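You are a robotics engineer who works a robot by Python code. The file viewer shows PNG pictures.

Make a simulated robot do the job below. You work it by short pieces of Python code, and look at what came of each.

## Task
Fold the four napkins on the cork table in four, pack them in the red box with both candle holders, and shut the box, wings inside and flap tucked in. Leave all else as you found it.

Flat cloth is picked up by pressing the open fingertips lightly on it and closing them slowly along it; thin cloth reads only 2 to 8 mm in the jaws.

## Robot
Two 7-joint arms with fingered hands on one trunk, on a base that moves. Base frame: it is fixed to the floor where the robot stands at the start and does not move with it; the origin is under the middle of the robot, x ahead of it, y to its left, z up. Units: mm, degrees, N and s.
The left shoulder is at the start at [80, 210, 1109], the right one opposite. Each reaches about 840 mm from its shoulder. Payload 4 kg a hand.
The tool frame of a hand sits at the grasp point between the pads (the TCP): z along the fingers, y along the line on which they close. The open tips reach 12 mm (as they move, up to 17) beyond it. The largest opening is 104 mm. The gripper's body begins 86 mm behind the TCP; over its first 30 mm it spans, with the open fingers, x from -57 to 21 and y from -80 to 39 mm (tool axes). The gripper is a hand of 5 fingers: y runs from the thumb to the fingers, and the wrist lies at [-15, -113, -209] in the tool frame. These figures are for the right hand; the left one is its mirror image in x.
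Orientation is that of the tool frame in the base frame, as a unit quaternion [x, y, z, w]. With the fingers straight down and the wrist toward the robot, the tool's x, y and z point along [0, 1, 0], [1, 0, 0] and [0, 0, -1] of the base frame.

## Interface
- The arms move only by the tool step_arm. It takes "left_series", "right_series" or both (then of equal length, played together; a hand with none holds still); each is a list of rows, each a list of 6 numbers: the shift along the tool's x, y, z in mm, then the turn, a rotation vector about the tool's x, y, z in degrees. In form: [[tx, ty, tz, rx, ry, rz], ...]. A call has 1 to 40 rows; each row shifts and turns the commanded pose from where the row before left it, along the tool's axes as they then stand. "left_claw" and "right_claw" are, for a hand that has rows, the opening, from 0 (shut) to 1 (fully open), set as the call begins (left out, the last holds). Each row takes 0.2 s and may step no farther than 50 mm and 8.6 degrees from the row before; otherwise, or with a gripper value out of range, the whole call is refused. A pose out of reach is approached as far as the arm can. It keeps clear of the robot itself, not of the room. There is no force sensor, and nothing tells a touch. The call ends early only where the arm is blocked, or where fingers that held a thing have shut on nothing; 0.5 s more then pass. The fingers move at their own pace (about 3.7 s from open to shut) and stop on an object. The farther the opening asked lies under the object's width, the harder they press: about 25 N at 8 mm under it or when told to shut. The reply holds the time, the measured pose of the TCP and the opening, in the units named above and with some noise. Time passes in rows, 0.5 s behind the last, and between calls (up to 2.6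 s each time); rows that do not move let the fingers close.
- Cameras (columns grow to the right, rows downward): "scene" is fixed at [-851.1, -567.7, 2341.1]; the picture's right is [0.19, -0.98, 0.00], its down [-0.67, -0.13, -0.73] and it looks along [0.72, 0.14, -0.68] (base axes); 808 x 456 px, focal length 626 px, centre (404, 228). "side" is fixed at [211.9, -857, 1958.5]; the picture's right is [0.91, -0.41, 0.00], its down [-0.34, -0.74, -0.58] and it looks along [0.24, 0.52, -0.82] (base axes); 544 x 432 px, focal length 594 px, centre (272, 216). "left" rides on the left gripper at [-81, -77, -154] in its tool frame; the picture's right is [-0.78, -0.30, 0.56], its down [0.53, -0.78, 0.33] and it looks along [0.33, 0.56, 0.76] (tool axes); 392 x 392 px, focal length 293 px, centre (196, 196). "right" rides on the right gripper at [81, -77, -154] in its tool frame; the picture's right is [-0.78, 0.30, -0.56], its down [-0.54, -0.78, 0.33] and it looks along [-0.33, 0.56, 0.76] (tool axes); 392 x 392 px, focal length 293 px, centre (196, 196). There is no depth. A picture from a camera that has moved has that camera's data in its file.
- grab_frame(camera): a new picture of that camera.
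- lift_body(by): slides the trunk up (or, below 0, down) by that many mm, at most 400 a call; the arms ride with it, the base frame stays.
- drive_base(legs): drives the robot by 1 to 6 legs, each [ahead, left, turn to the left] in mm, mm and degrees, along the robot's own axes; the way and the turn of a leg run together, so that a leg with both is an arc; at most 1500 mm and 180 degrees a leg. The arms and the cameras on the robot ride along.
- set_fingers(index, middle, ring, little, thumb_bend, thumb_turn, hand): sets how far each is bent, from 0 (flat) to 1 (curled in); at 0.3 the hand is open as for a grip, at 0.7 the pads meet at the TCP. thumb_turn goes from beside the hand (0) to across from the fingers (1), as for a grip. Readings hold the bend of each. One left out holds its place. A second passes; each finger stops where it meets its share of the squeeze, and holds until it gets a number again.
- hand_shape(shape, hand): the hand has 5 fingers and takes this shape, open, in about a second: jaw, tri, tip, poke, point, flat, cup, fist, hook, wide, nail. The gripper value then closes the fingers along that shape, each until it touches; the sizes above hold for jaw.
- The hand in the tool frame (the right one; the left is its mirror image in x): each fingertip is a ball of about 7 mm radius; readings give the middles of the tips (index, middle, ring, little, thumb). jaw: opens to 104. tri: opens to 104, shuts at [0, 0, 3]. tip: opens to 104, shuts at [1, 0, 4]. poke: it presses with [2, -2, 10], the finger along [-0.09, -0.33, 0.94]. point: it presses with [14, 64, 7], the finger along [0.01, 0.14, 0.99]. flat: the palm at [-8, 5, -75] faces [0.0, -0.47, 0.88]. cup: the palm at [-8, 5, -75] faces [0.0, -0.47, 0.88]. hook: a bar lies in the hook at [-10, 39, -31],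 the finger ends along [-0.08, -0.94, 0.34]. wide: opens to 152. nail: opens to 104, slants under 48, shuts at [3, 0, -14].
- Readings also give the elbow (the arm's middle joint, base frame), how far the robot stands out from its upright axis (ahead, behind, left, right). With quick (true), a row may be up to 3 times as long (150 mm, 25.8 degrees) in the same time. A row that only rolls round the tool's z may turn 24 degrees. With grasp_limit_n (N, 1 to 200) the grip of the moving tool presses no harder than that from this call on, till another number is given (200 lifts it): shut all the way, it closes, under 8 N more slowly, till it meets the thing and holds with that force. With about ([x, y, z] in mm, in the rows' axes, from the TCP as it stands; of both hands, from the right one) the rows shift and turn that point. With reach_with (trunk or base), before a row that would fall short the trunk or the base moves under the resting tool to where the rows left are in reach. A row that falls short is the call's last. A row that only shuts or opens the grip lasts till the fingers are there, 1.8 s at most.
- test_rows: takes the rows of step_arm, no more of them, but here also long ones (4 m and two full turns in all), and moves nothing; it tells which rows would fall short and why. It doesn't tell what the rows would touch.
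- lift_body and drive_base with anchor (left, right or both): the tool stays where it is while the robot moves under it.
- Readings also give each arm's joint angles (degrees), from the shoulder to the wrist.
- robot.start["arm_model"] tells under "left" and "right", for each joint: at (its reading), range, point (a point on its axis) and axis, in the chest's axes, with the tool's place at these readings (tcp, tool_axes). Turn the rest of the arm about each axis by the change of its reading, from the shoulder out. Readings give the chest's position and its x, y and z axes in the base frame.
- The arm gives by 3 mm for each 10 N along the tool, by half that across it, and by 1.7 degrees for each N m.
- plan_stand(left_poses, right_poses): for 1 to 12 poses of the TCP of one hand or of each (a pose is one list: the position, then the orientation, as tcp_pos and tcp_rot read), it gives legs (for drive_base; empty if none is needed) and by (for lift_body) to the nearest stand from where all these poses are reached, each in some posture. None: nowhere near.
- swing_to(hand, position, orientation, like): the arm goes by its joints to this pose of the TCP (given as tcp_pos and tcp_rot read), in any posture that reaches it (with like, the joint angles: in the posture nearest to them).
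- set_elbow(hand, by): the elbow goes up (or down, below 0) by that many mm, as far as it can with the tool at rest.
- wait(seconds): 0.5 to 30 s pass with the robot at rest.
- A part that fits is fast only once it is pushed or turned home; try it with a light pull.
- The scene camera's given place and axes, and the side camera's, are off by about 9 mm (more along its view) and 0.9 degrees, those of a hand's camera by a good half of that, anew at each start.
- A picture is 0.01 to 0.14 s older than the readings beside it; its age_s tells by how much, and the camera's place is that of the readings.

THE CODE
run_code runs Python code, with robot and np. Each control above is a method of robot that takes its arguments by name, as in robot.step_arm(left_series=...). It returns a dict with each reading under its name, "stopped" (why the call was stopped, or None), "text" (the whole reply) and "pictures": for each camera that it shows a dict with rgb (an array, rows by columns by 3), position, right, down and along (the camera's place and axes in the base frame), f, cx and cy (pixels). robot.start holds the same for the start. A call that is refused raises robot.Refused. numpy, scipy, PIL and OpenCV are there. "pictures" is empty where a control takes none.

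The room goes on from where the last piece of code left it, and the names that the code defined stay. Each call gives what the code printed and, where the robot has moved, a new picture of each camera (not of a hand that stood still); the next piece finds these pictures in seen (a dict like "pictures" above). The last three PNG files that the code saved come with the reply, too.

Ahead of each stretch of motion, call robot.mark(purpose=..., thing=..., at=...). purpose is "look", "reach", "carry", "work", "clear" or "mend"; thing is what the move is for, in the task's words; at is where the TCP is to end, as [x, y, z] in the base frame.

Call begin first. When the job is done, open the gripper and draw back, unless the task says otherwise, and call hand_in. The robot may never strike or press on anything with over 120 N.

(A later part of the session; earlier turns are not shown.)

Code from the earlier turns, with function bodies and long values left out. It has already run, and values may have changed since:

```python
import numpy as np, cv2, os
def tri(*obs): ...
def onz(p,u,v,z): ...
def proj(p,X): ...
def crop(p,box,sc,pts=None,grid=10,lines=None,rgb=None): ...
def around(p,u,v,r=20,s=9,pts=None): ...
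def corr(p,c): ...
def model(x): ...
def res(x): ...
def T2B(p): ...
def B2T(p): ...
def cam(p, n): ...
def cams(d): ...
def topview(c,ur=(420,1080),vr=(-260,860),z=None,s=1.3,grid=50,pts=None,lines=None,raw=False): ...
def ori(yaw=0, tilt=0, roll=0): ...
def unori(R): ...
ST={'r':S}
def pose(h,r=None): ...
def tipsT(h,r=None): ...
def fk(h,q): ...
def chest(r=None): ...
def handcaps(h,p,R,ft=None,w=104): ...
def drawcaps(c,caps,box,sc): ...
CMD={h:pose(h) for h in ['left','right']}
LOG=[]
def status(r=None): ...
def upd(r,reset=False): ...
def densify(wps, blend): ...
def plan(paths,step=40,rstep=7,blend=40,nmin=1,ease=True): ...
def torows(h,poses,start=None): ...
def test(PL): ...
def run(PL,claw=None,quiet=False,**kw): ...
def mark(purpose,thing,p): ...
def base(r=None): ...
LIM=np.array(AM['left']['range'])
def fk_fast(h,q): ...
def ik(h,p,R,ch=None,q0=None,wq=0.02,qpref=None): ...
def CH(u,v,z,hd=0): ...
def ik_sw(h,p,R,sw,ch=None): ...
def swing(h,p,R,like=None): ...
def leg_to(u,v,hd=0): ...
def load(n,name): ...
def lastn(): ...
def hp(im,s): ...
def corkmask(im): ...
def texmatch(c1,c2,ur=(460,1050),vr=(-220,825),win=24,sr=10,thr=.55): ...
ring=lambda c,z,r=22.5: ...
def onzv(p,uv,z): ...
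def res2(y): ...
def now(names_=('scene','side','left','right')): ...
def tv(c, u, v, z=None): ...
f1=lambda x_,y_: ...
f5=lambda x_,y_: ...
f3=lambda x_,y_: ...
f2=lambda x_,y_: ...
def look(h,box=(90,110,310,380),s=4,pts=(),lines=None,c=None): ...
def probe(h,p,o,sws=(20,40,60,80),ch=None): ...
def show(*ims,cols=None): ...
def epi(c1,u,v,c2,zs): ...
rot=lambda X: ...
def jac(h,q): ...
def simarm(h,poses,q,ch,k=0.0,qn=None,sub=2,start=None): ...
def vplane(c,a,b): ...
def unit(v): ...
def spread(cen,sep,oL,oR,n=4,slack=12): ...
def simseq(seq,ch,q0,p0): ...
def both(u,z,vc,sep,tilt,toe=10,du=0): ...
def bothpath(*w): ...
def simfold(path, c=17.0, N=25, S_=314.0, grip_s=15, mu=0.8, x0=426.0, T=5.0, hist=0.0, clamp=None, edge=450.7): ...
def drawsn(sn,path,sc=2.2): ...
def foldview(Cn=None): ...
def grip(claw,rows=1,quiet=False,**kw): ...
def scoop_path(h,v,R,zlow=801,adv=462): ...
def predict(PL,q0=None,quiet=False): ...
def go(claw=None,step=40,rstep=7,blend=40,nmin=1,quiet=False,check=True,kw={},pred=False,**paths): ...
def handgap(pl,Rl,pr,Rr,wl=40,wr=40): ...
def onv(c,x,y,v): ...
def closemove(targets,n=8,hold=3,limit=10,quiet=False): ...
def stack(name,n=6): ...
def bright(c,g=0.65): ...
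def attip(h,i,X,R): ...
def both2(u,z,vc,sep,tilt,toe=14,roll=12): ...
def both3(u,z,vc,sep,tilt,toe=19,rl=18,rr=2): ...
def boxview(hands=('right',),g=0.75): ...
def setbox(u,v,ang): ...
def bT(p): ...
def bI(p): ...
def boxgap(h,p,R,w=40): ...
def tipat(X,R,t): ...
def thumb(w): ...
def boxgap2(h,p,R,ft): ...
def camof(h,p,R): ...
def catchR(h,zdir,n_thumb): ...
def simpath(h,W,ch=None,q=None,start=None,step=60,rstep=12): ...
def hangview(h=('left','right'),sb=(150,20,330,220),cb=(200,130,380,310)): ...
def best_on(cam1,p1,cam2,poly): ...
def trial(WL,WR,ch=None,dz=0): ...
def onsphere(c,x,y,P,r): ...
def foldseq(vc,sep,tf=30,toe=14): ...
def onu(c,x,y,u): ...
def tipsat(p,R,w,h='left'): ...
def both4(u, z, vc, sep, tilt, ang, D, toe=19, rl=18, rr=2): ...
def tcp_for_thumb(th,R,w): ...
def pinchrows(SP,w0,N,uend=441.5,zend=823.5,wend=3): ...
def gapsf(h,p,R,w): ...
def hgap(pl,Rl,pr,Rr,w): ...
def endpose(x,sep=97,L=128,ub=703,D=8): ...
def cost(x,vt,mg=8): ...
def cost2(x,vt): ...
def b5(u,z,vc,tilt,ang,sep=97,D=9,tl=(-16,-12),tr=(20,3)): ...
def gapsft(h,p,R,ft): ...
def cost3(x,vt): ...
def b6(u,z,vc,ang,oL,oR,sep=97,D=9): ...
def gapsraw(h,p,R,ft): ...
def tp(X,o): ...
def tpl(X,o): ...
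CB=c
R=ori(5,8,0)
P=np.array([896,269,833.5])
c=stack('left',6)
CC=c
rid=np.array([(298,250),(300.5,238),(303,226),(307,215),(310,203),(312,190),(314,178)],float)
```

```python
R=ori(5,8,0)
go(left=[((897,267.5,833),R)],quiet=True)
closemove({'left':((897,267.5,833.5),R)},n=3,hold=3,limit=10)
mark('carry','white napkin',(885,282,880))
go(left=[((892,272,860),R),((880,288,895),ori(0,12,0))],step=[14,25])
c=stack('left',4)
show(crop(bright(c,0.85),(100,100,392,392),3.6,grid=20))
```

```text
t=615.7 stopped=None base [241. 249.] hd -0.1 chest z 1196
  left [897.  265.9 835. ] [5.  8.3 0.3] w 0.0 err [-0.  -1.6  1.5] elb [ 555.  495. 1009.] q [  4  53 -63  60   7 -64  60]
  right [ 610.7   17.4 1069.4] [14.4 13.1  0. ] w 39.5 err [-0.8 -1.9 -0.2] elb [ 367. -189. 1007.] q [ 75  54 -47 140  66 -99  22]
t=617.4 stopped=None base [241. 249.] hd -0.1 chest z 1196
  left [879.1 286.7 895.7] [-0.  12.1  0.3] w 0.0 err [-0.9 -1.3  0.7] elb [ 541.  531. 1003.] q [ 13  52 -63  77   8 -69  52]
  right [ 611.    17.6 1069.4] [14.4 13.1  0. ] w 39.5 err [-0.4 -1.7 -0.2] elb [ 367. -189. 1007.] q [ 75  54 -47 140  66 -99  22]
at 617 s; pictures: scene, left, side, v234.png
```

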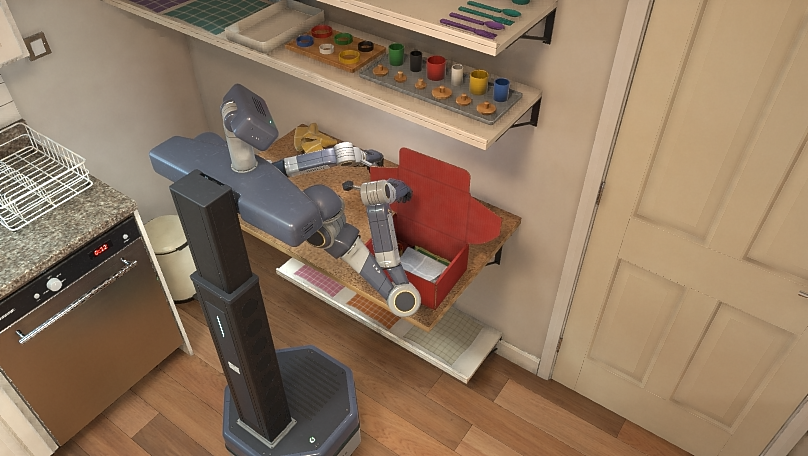

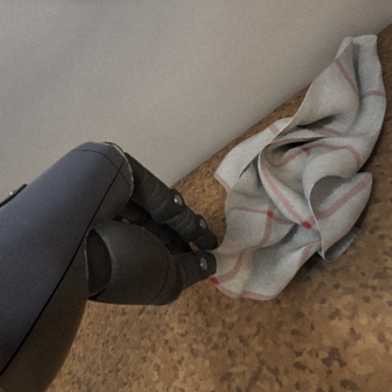

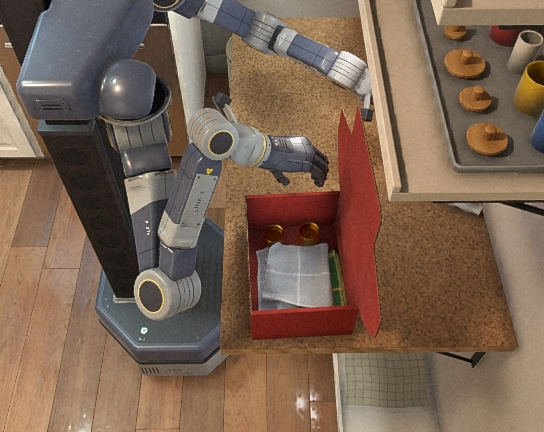

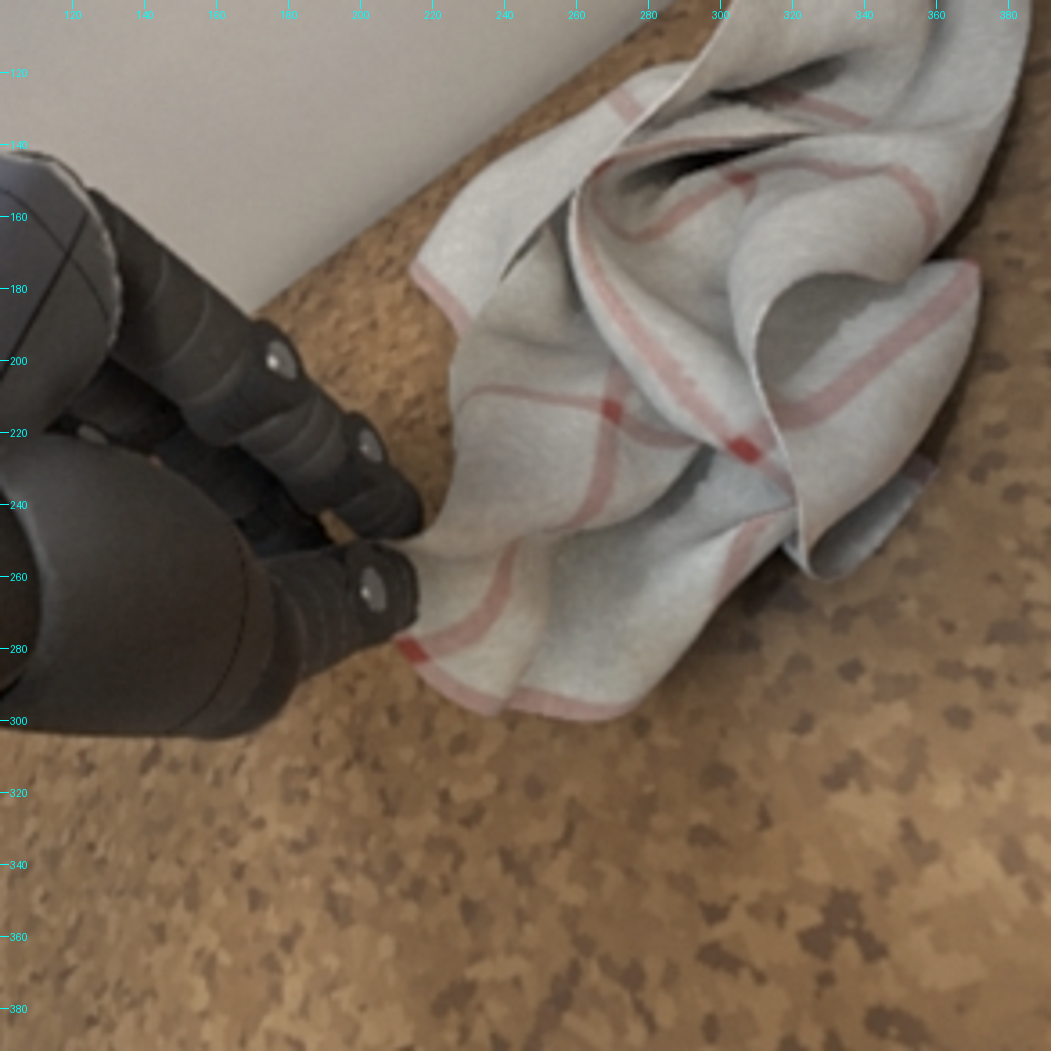

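```python
mark('carry','white napkin',(420,385,1175))
WL=[((845,335,985),ori(-6,20,0)),((728,315,1175),ori(-2,26,0))]
go(left=WL,pred=True,step=40,blend=80)
r=upd(robot.drive_base(legs=[leg_to(-65,322,0)]),True);status()
Cn=hangview()
```

```text
pred left q [  14   75  -47  118   21 -115   51] elb [ 597.  544. 1104.] counter gap 337 table/box gap 108 margins [ 80  49  84  29 143   0 121] max j6 -70 min j2 51
t=619.8 stopped=None base [241. 249.] hd -0.1 chest z 1197
  left [ 727.6  312.8 1175.9] [-1.9 26.   0. ] w 0.0 err [-0.4 -2.2  0.9] elb [ 596.  544. 1109.] q [  14   75  -48  119   22 -115   52]
  right [ 610.9   17.6 1069.4] [14.4 13.1  0. ] w 39.5 err [-0.6 -1.7 -0.2] elb [ 366. -189. 1007.] q [ 75  53 -47 140  65 -99  21]
t=622.1 stopped=None base [-63. 327.] hd 0.3 chest z 1197
  left [ 426.9  387.8 1173.6] [-1.8 25.7  0. ] w 0.0 err [0. 0. 0.] elb [ 291.  620. 1108.] q [  14   75  -48  119   22 -115   52]
  right [ 311.2   92.  1068.2] [14.7 12.9  0.1] w 39.5 err [0. 0. 0.] elb [  65. -115. 1007.] q [ 75  53 -47 140  65 -99  21]
at 622 s; pictures: scene, right, left, side, v235.png
```

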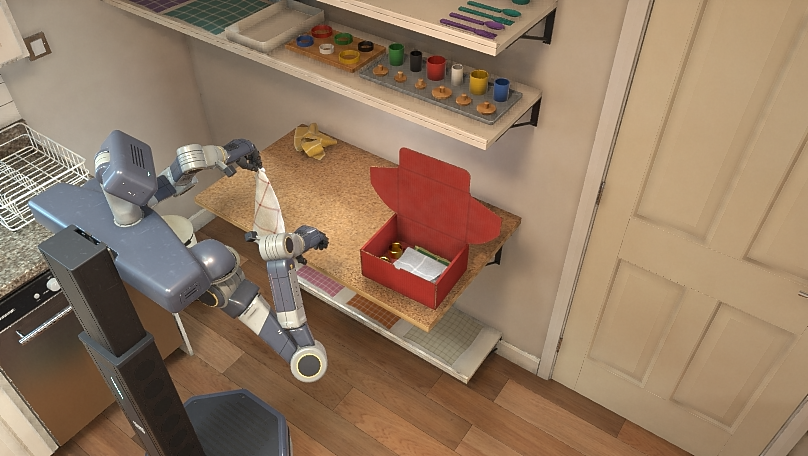

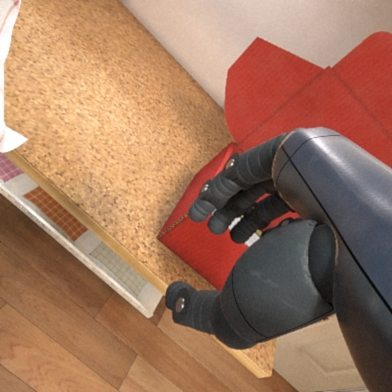

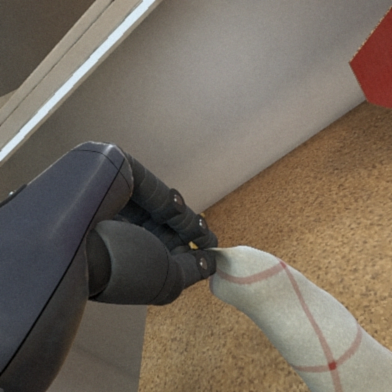

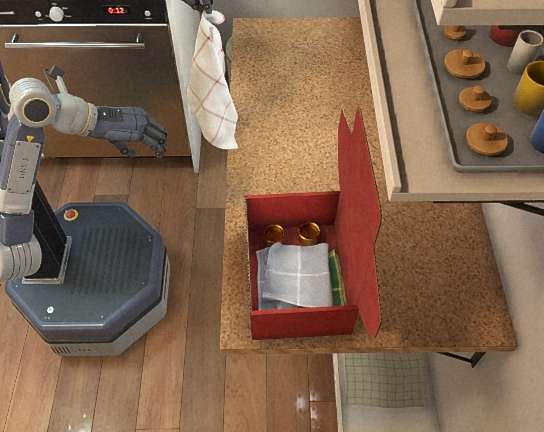

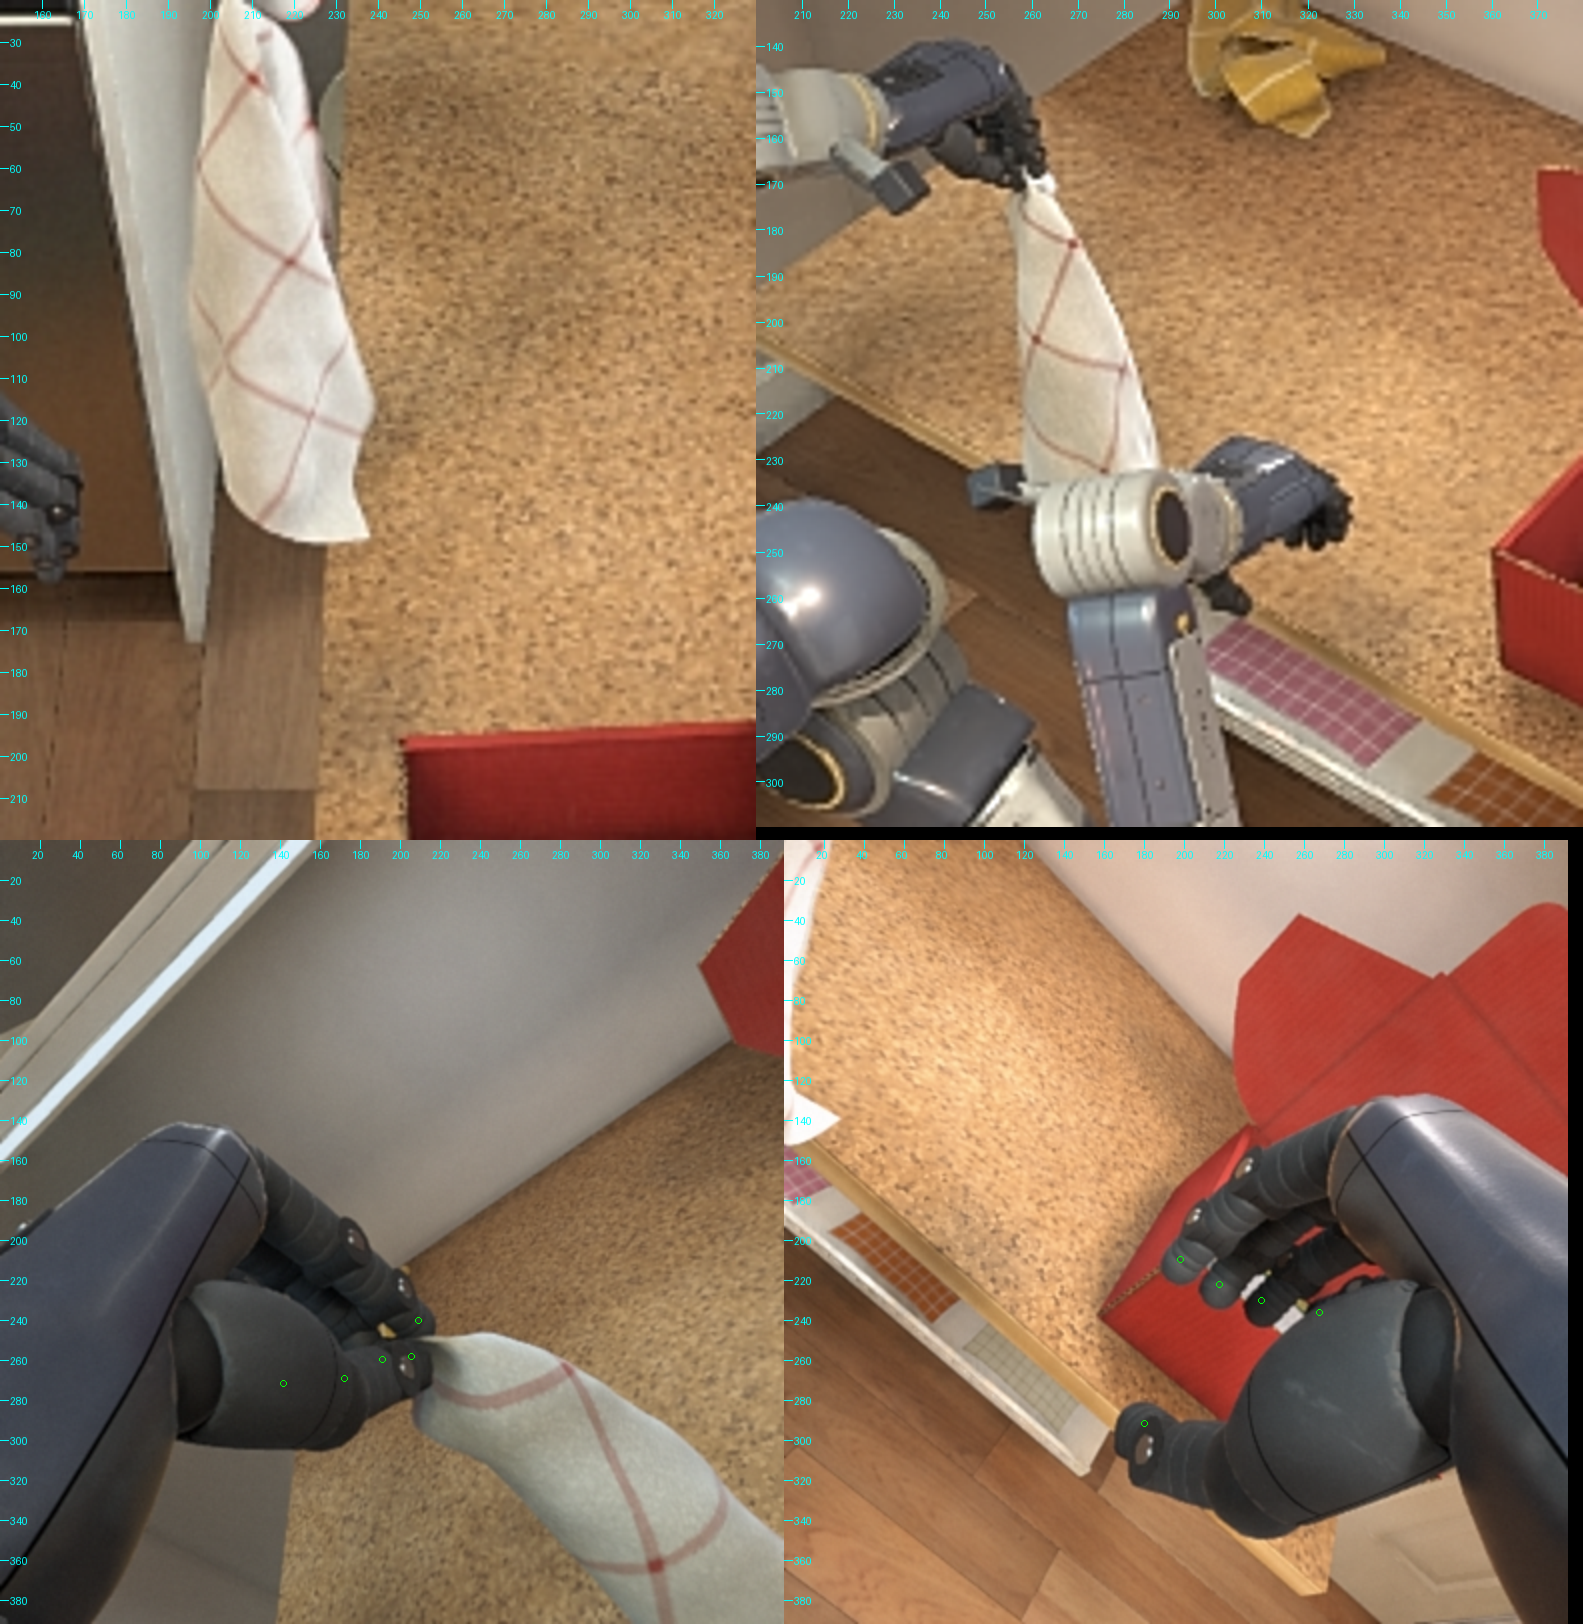

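```python
print(tri((Cn['side'],237.8,148.3),(Cn['right'],28.5,139.3)))
print(tri((Cn['side'],210.3,38.7),(Cn['scene'],269,183),(Cn['left'],283,264)))
print(tri((Cn['side'],219,82),(Cn['scene'],279.7,210.5)))
show(crop(Cn['side'],(185,80,265,165),10),crop(bright(Cn['right'],1.3),(0,0,100,200),5),crop(Cn['scene'],(250,215,330,285),9))
```

```text
(array([476.4, 305.4, 822.3]), [0.4, 0.4])
(array([ 429.6,  354.5, 1122.2]), [0.3, 0.6, 0.7])
(array([ 440.8,  342.8, 1008.6]), [0.5, 0.5])
scaled 0.985
at 622 s; pictures: v236.png
```

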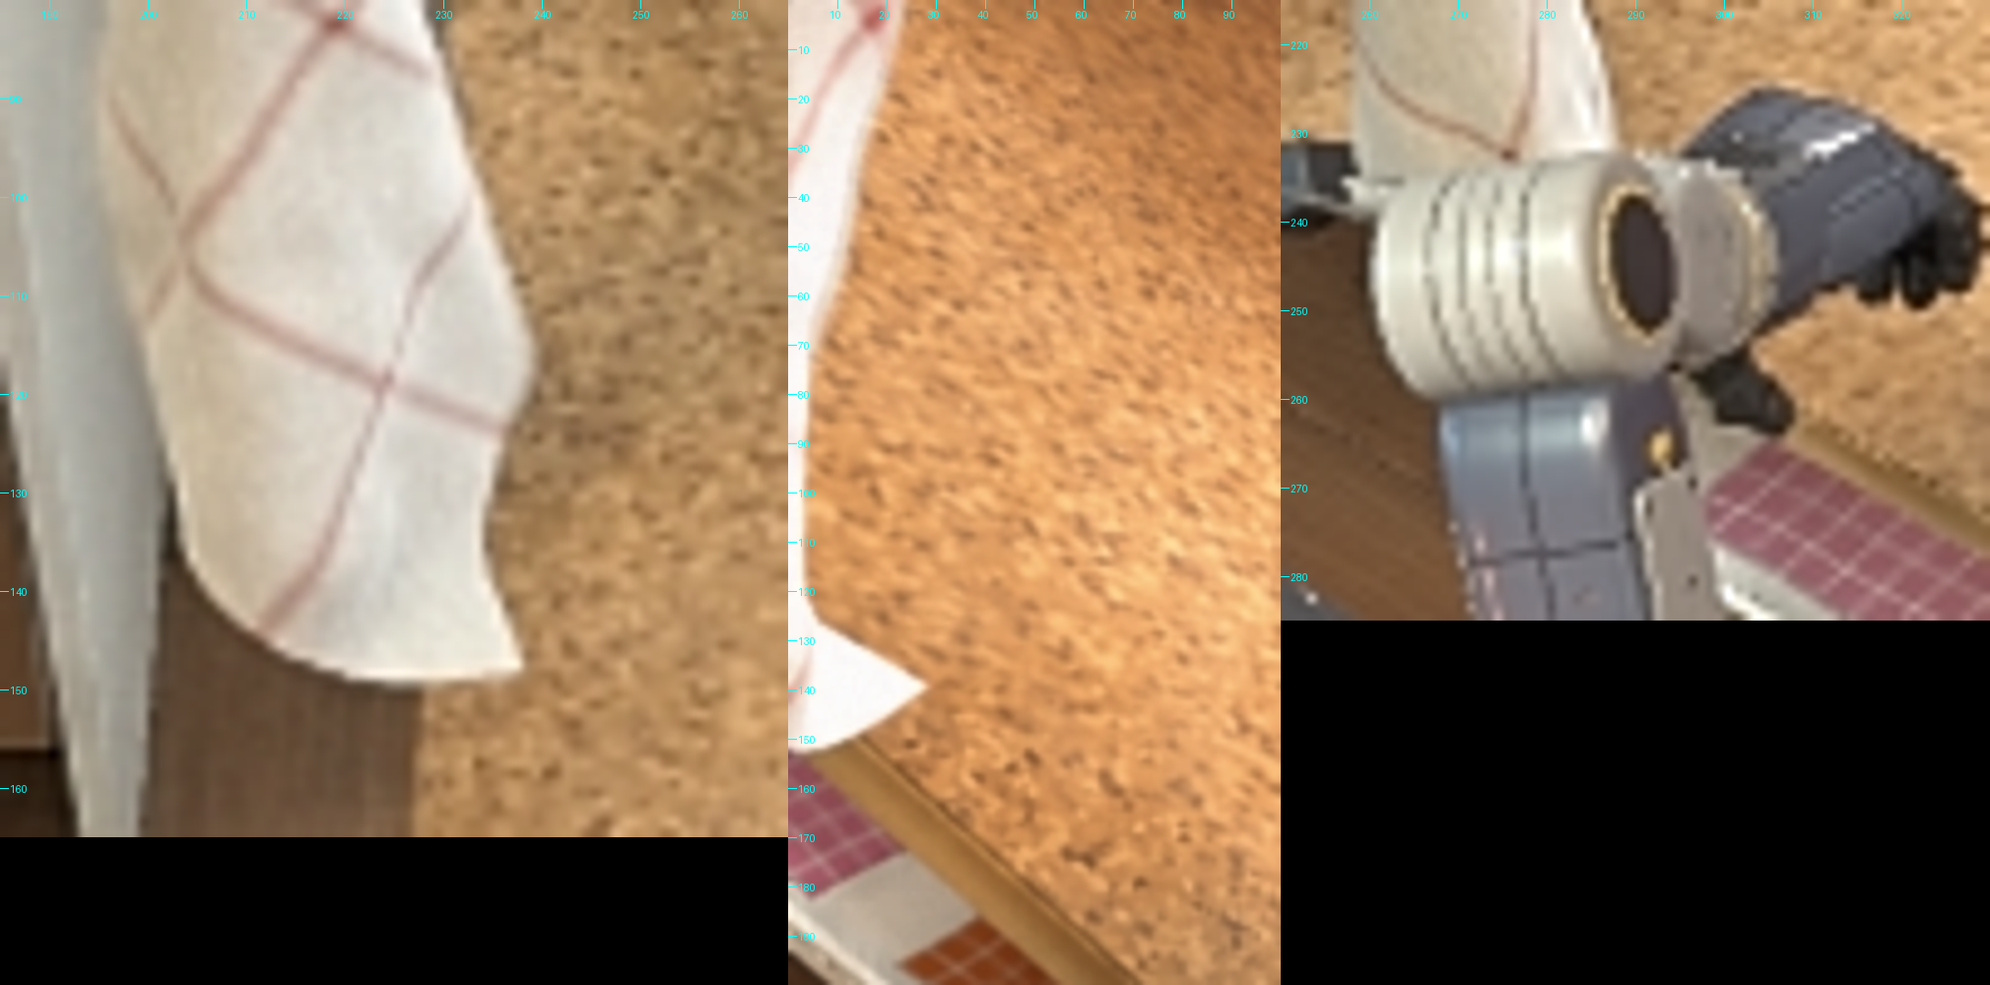

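```python
q0={h:ST['r'][h+'_joint angles'] for h in CMD};p0=dict(CMD)
for vC,yaw in [(265,15),(300,20),(325,22)]:
    print('---',vC,yaw)
    R=ori(yaw,45,2)
    seq=[('pre',dict(right=[((375,vC-90,940),ori(yaw,32,0)),((400,vC-35,850),ori(yaw,43,2))])),
         ('under',dict(right=[(tcp_for_thumb((444,vC,780),R,56),R)])),
         ('close',dict(right=[(tcp_for_thumb((441.5,vC,823.5),R,3),R)])),
         ('lift',dict(right=[((430,vC-10,950),ori(yaw,35,0)),((414,290,1170),ori(25,26,0))]))]
    simseq(seq,chest(),q0,p0)
for v1 in (325,355):
    dv=v1-325
    seq=[('back',dict(left=[((372,385,1178),ori(-8,35,0)),((378,v1,1165),ori(-12,36,0))])),
     ('lay',dict(left=[((470,338+dv,1150),ori(-8,30,0)),((555,418+dv,1075),ori(-4,25,0)),((592,462+dv,985),ori(-2,22,0))]))]
    simseq(seq,chest(),q0,p0)
print(LIM)
```

```text
--- 265 15
pre      right q [ 107   31 -146  108  -66  -24   89] elb [-39 -42 948] minz 909 maxv 31 marg [ 0 77  1  5 98 19 83] j6max -24 j2min 17
under    right q [ 104   11 -133   88  -88  -13  100] elb [-11  49 905] minz 905 maxv 49 marg [ 1 77  3 42 76 92 72] j6max -13 j2min 11
close    right q [ 107   16 -140   96  -73  -18   88] elb [-20  24 913] minz 913 maxv 24 marg [ 0 82  7 51 91 97 84] j6max -18 j2min 16
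lift     right q [  19   68  -40  121   36 -100   34] elb [ 275   17 1068] minz 906 maxv 45 marg [  2  56   9  19 107  15  99] j6max -20 j2min 15
--- 300 20
pre      right q [ 107   26 -146  106  -62  -19   81] elb [-33 -24 936] minz 915 maxv 11 marg [  0  76   1   5 102  19  91] j6max -19 j2min 21
under    right q [ 107    7 -135   86  -90   -7   98] elb [ -7  72 901] minz 901 maxv 72 marg [ 0 73  3 44 74 97 74] j6max -7 j2min 7
close    right q [ 107   12 -140   94  -68  -12   80] elb [-15  41 908] minz 908 maxv 41 marg [  0  78   7  53  96 103  92] j6max -12 j2min 12
lift     right q [  16   66  -38  121   34 -101   32] elb [ 275   28 1060] minz 903 maxv 62 marg [  5  58  12  20 114  14 110] j6max -16 j2min 11
--- 325 22
pre      right q [ 107   23 -146  105  -58  -19   75] elb [-28  -9 927] minz 907 maxv 42 marg [  0  75   1   4 105  19  97] j6max -19 j2min 14
under    right q [ 107    4 -136   84  -90   -6   95] elb [ -2  87 899] minz 899 maxv 87 marg [ 0 70  2 45 74 98 77] j6max -6 j2min 4
close    right q [ 107    9 -141   93  -66  -11   75] elb [-10  55 904] minz 904 maxv 55 marg [  0  75   6  54  98 104  97] j6max -11 j2min 9
lift     right q [ 107  -66 -132  122  -35 -101  -47] elb [  85  376 1062] minz 898 maxv 376 marg [  0   0  11  21 118  14 116] j6max -15 j2min -66
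back     left  q [   9   72  -59  129   12 -111   58] elb [ 297  597 1096] minz 1096 maxv 626 marg [ 91  49  88  15 143   0 114] j6max -111 j2min 72
lay      left  q [ 32  54 -63  90  14 -65  40] elb [ 213  676 1014] minz 1014 maxv 676 marg [ 75  52  84  21 147   7 115] j6max -65 j2min 54
back     left  q [  15   70  -56  132   14 -110   55] elb [ 285  623 1084] minz 1084 maxv 627 marg [ 91  50  91  14 143   0 117] j6max -110 j2min 70
lay      left  q [ 36  53 -61  91  16 -63  35] elb [ 199  684 1006] minz 1006 maxv 684 marg [ 71  54  86  18 146   8 119] j6max -63 j2min 53
[[-107.  107.]
 [ -66.  124.]
 [-147.  147.]
 [   2.  147.]
 [-164.  164.]
 [-115.  115.]
 [-172.  172.]]
at 622 s; pictures: none, as the robot has not moved
```

```python
cp,cR=chest()
for dz in (0,-45,-85):
  for vC,yaw,tl in [(265,15,45),(300,20,40)]:
    print('---',dz,vC,yaw,tl)
    R=ori(yaw,tl,2);ch=(cp+[0,0,dz],cR);p1={h:(CMD[h][0]+[0,0,dz],CMD[h][1]) for h in CMD}
    seq=[('pre',dict(right=[((470,vC-90,1000+dz/2),ori(yaw,32,0)),((480,vC-40,900),ori(yaw,tl,2)),((432,vC-10,850),R)])),
         ('under',dict(right=[(tcp_for_thumb((420,vC-8,782),R,56),R),(tcp_for_thumb((444,vC,780),R,56),R)])),
         ('close',dict(right=[(tcp_for_thumb((441.5,vC,823.5),R,3),R)])),
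         ('lift',dict(right=[((450,vC-10,950),ori(yaw,35,0)),((414,290,1170+dz/2),ori(25,30,0))]))]
    simseq(seq,ch,q0,p1)
```

```text
--- 0 265 15 45
pre      right q [ 107   21 -141  102  -67  -20   84] elb [-26   2 922] minz 902 maxv 58 marg [ 0 74  6  8 97 19 88] j6max -15 j2min 10
under    right q [ 106   11 -135   88  -88  -13  100] elb [-12  51 905] minz 905 maxv 51 marg [ 0 77  6 48 76 96 71] j6max -13 j2min 11
close    right q [ 107   16 -140   96  -73  -18   88] elb [-20  24 913] minz 913 maxv 24 marg [ 0 82  7 51 91 97 84] j6max -18 j2min 16
lift     right q [ 21  65 -42 124  33 -96  34] elb [ 265    9 1056] minz 905 maxv 44 marg [  3  59  10  20 108  19 101] j6max -19 j2min 13
--- 0 300 20 40
pre      right q [ 107   15 -139  103  -31  -19   44] elb [-18  31 911] minz 902 maxv 61 marg [  0  73   8   8 104  19 128] j6max -19 j2min 9
under    right q [  99    5 -126   88  -34  -10   41] elb [ -2  79 899] minz 899 maxv 79 marg [  0  71   8  47 121  98 118] j6max -10 j2min 5
close    right q [ 102   11 -133   97  -36  -17   48] elb [ -8  46 906] minz 906 maxv 46 marg [  5  77  14  50 128  98 124] j6max -17 j2min 11
lift     right q [ 20  65 -42 124  33 -96  34] elb [ 265   10 1056] minz 900 maxv 67 marg [ 11  59  19  21 131  19 131] j6max -20 j2min 7
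--- -45 265 15 45
pre      right q [ 107   20 -139  110  -45  -23   60] elb [-26   7 875] minz 857 maxv 61 marg [  0  73   8   8 104  19 112] j6max -22 j2min 9
under    right q [ 104   12 -132   97  -54  -15   66] elb [-11  47 861] minz 861 maxv 47 marg [  0  78   8  40 107  93 100] j6max -15 j2min 12
close    right q [ 103   17 -135  104  -50  -21   65] elb [-15  18 870] minz 870 maxv 18 marg [  4  83  12  43 114  94 107] j6max -21 j2min 17
lift     right q [  17   68  -36  122   34 -100   33] elb [ 279   26 1024] minz 860 maxv 48 marg [ 11  56  18  20 126  15 118] j6max -26 j2min 13
--- -45 300 20 40
pre      right q [ 102   14 -133  110  -19  -26   31] elb [-12  34 864] minz 856 maxv 63 marg [  5  73  14   8 104  19 141] j6max -26 j2min 9
under    right q [  99    4 -124   96  -15  -18   21] elb [ -1  83 854] minz 854 maxv 83 marg [  2  70  12  39 140  91 137] j6max -18 j2min 4
close    right q [ 100   10 -129  104  -20  -23   31] elb [ -5  53 859] minz 859 maxv 53 marg [  7  76  18  43 144  92 141] j6max -23 j2min 10
lift     right q [ 107  -66 -134  123  -34 -101  -47] elb [  85  376 1017] minz 853 maxv 377 marg [  0   0  13  21 130  14 125] j6max -28 j2min -66
--- -85 265 15 45
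pre      right q [ 104   19 -134  116  -30  -28   45] elb [-19  13 832] minz 821 maxv 38 marg [  3  73  13   8 104  19 127] j6max -28 j2min 15
under    right q [ 102   10 -129  104  -33  -20   43] elb [ -9  52 819] minz 819 maxv 52 marg [  0  76  10  33 127  89 121] j6max -20 j2min 10
close    right q [ 103   15 -132  111  -32  -25   45] elb [-14  30 826] minz 826 maxv 30 marg [  4  81  15  36 132  90 127] j6max -25 j2min 15
lift     right q [ 107  -66 -138  122  -36 -104  -47] elb [ 86 375 976] minz 816 maxv 376 marg [  0   0   9  20 128  11 125] j6max -30 j2min -66
--- -85 300 20 40
pre      right q [  88   14 -119  116  -13  -35   27] elb [  6  33 823] minz 818 maxv 51 marg [ 19  72  28   8 103  19 145] j6max -35 j2min 12
under    right q [  82    3 -106  103   -8  -25   14] elb [  5  90 813] minz 813 maxv 90 marg [ 17  69  26  33 146  82 141] j6max -25 j2min 3
close    right q [  82   11 -113  110  -15  -32   28] elb [ 12  46 819] minz 819 maxv 46 marg [ 25  77  34  37 149  83 144] j6max -32 j2min 11
lift     right q [  17   73  -35  120   37 -101   34] elb [ 288   24 1007] minz 813 maxv 81 marg [ 30  51  42  22 127  14 138] j6max -35 j2min 7
at 622 s; pictures: none, as the robot has not moved
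```

```python
mark('carry','white napkin',(380,315,1163))
WL=[((374,386,1178),ori(-8,35,0)),((380,315,1163),ori(-13,37,0))]
WR=[((365,90,1030),ori(20,17,0)),((405,100,975),ori(24,22,0))]
go(left=WL,right=WR,pred=True,step=25,blend=25)
robot.wait(seconds=0.5)
Cn=hangview(h=('right',),sb=(150,20,290,200),cb=(220,150,360,310))
```

```text
pred left q [   9   72  -60  128   10 -109   58] elb [ 296.  594. 1093.] counter gap 248 table/box gap 241 margins [ 91  49  87  14 143   0 114] max j6 -109 min j2 72
 pred right q [ 82  27 -67 122  50 -72 -16] elb [ 21. -16. 926.] counter gap 824 table/box gap 321 margins [ 25  73  80   8 101  18 154] max j6 -72 min j2 27
t=625.3 stopped=None base [-63. 327.] hd 0.3 chest z 1198
  left [ 376.5  315.5 1163.7] [-13.2  37.2  -0.1] w 0.0 err [-3.5  0.5  0.7] elb [ 293.  595. 1096.] q [   9   72  -60  129   10 -109   59]
  right [402.8 101.1 976.7] [24.1 22.3  0. ] w 39.5 err [-2.2  1.1  1.7] elb [ 18. -15. 926.] q [ 82  27 -68 123  50 -72 -16]
at 626 s; pictures: scene, right, left, side, v237.png
```

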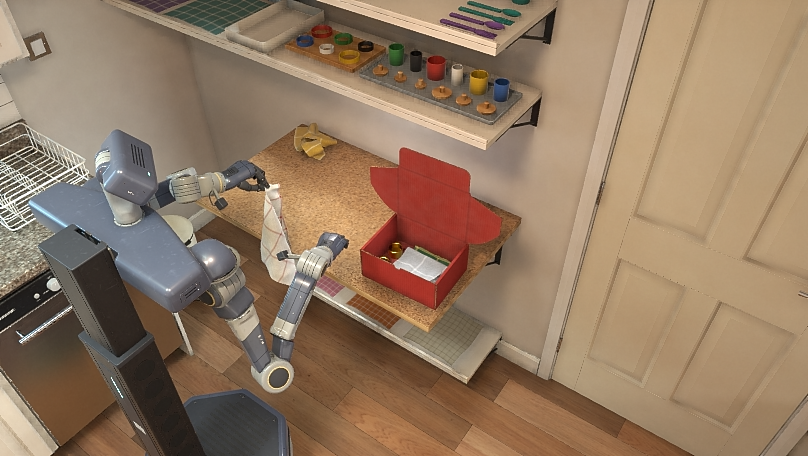

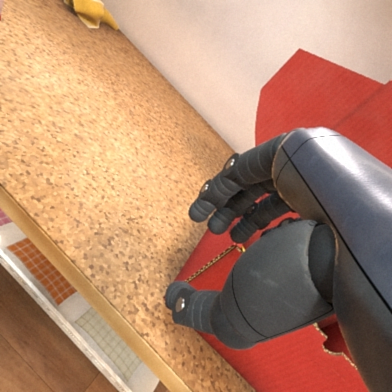

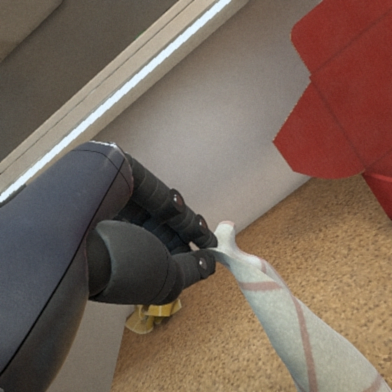

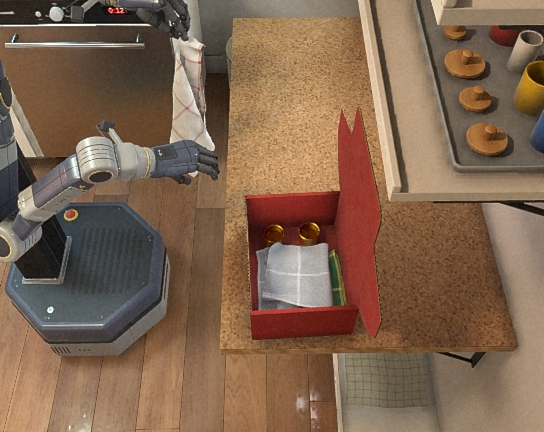

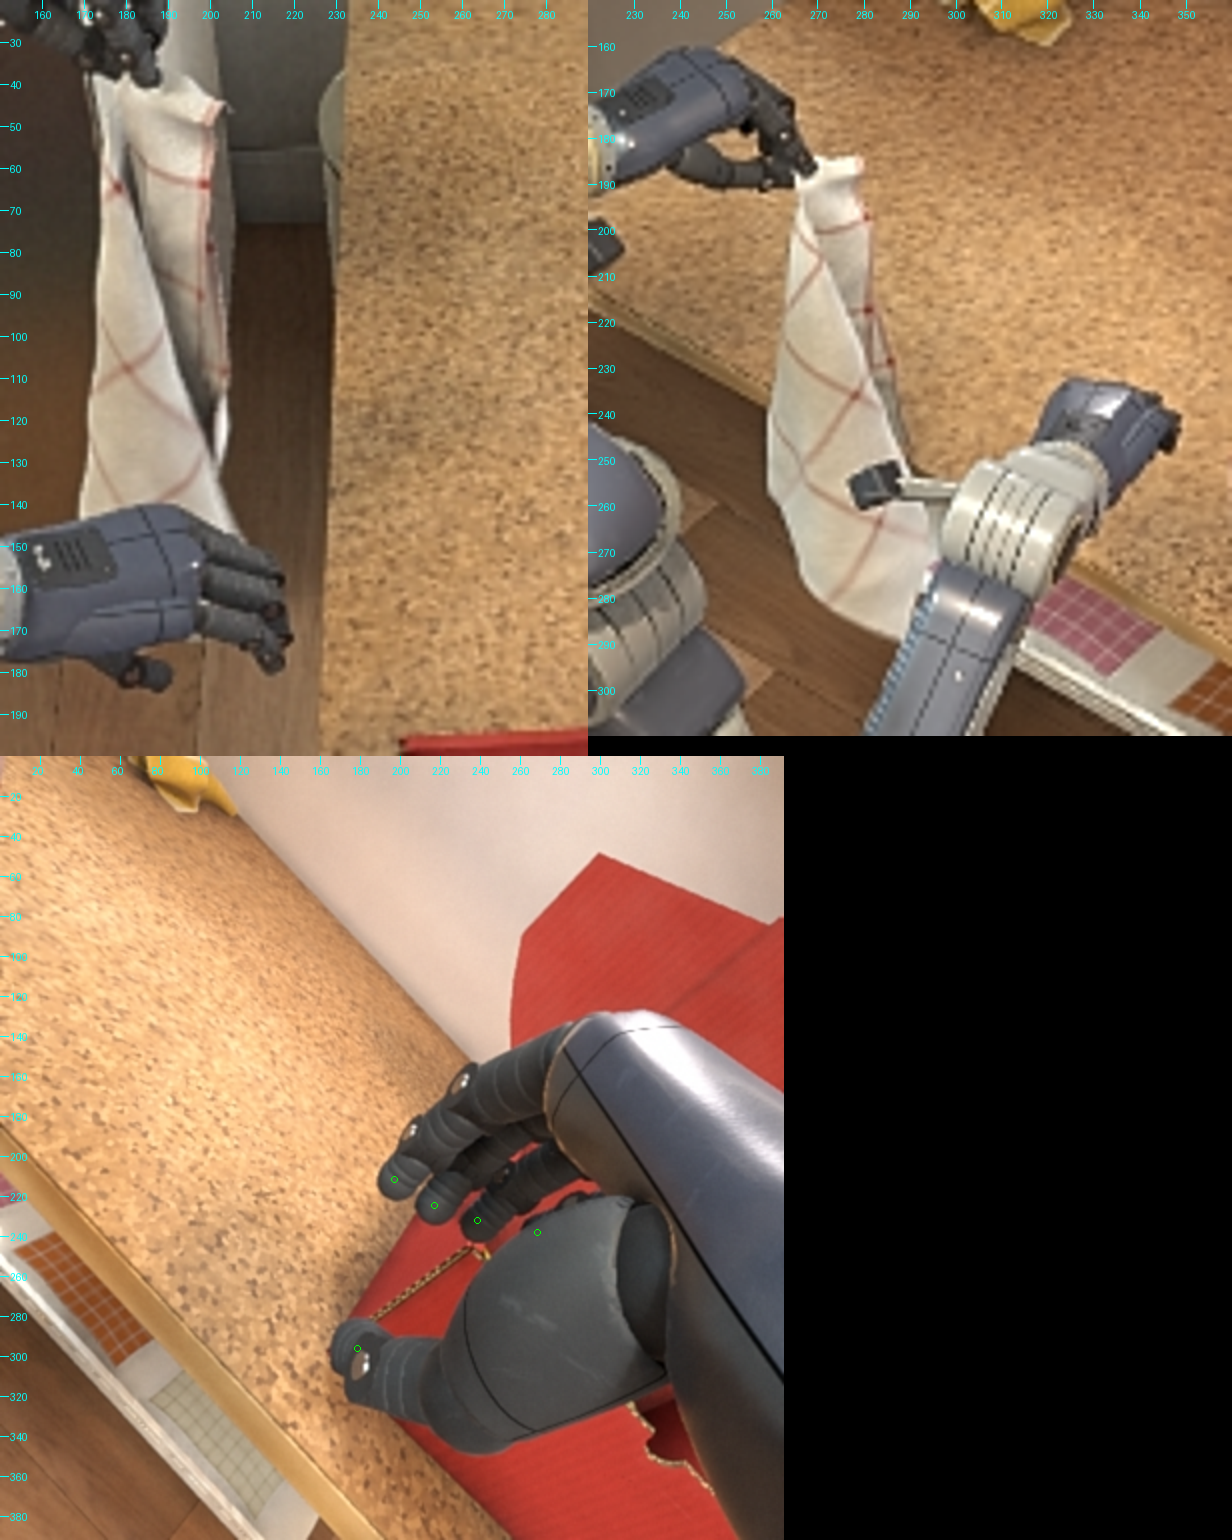

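```python
S_,C_=Cn['side'],Cn['scene']
for a,b in [((201,46),(279,185)),((198.5,64),(280.5,197)),((198,90),(281,217.5)),((200,79),(281,217.5)),((203,108),(285.5,228.5)),((198,90),(285.5,228.5)),((180.5,107.5),(278.3,236)),((178,64.5),(270.5,207))]:
    print(a,b,tri((S_,*a),(C_,*b)))
show(crop(S_,(160,30,230,180),7),crop(C_,(250,175,320,300),8))
```

```text
(201, 46) (279, 185) (array([ 416.1,  294.2, 1152. ]), [0.0, 0.0])
(198.5, 64) (280.5, 197) (array([ 407.7,  286.6, 1113. ]), [1.4, 1.4])
(198, 90) (281, 217.5) (array([ 398.4,  290.8, 1035. ]), [0.9, 0.9])
(200, 79) (281, 217.5) (array([ 401.4,  300.3, 1042.3]), [11.2, 11.2])
(203, 108) (285.5, 228.5) (array([405. , 286.8, 984.7]), [1.6, 1.6])
(198, 90) (285.5, 228.5) (array([ 394.5,  283.5, 1017.3]), [17.4, 17.4])
(180.5, 107.5) (278.3, 236) (array([ 356.9,  270. , 1001. ]), [0.2, 0.2])
(178, 64.5) (270.5, 207) (array([ 363.4,  288.2, 1107.1]), [1.4, 1.4])
at 626 s; pictures: v238.png
```

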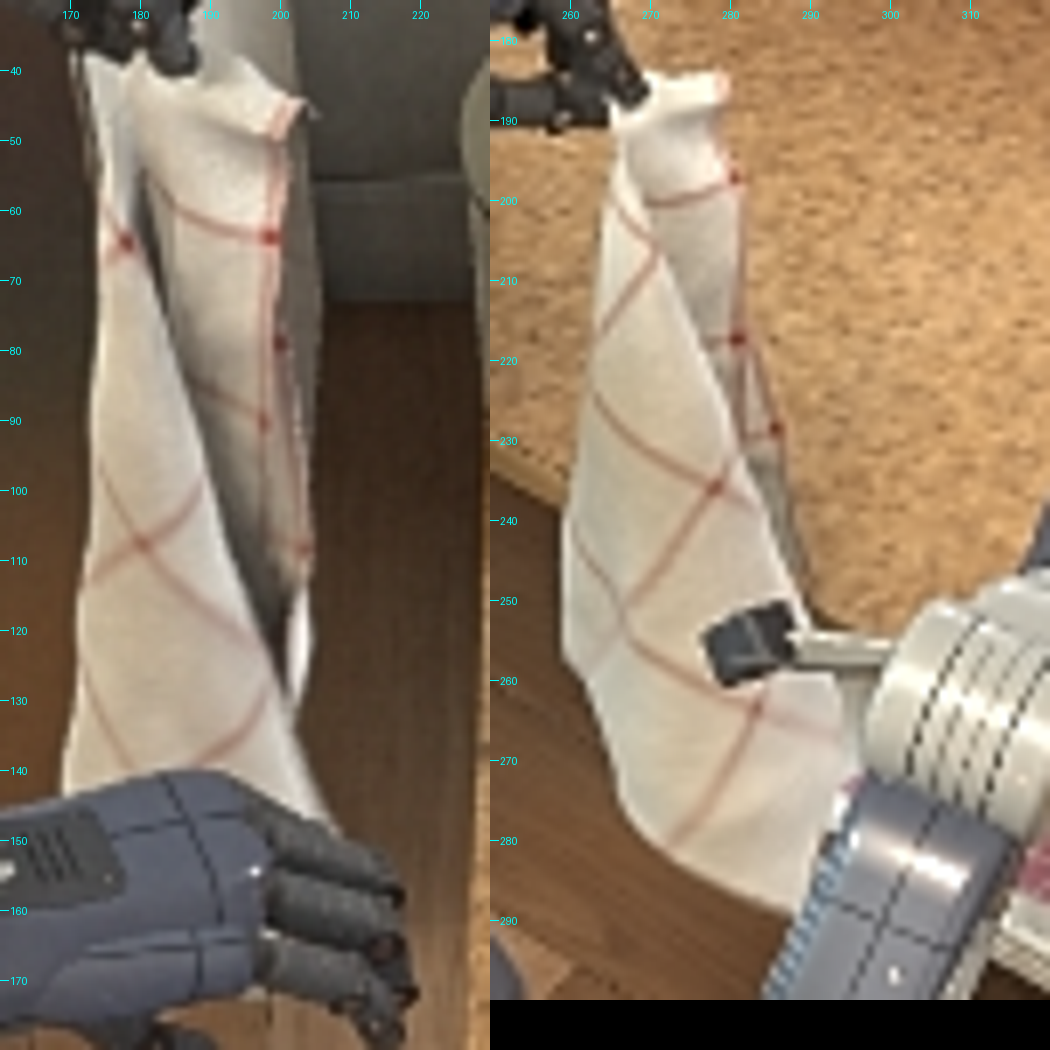

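```python
mark('carry','white napkin',(592,450,985))
WL=[((470,322,1148),ori(-8,30,0)),((553,402,1078),ori(-4,25,0)),((590,448,988),ori(-2,22,0))]
WR=[((403,108,965),ori(26,23,3)),((400,122,945),ori(28,25,6)),((396,140,920),ori(30,28,8))]
go(left=WL,right=WR,pred=True,step=28,blend=50)
robot.wait(seconds=0.5)
Cn=hangview(h=('right','left'),sb=(190,40,330,200),cb=(240,150,380,300))
```

```text
pred left q [ 30  56 -64  89  14 -66  43] elb [ 219.  672. 1021.] counter gap 168 table/box gap 233 margins [ 77  52  83  22 148   9 114] max j6 -66 min j2 56
 pred right q [100   3 -77 115  55 -73 -41] elb [ -3. 105. 898.] counter gap 703 table/box gap 360 margins [  7  69  70  26 109  42 131] max j6 -70 min j2 3
t=630.1 stopped=None base [-63. 327.] hd 0.3 chest z 1197
  left [587.4 448.5 989.7] [-2.  22.2 -0. ] w 0.0 err [-2.6  0.5  1.7] elb [ 215.  671. 1018.] q [ 30  55 -63  91  13 -66  43]
  right [394.1 141.4 921.7] [29.7 27.9  7.6] w 39.5 err [-1.9  1.4  1.7] elb [ -0. 120. 897.] q [ 95   0 -71 117  52 -76 -42]
at 631 s; pictures: scene, right, left, side, v239.png
```

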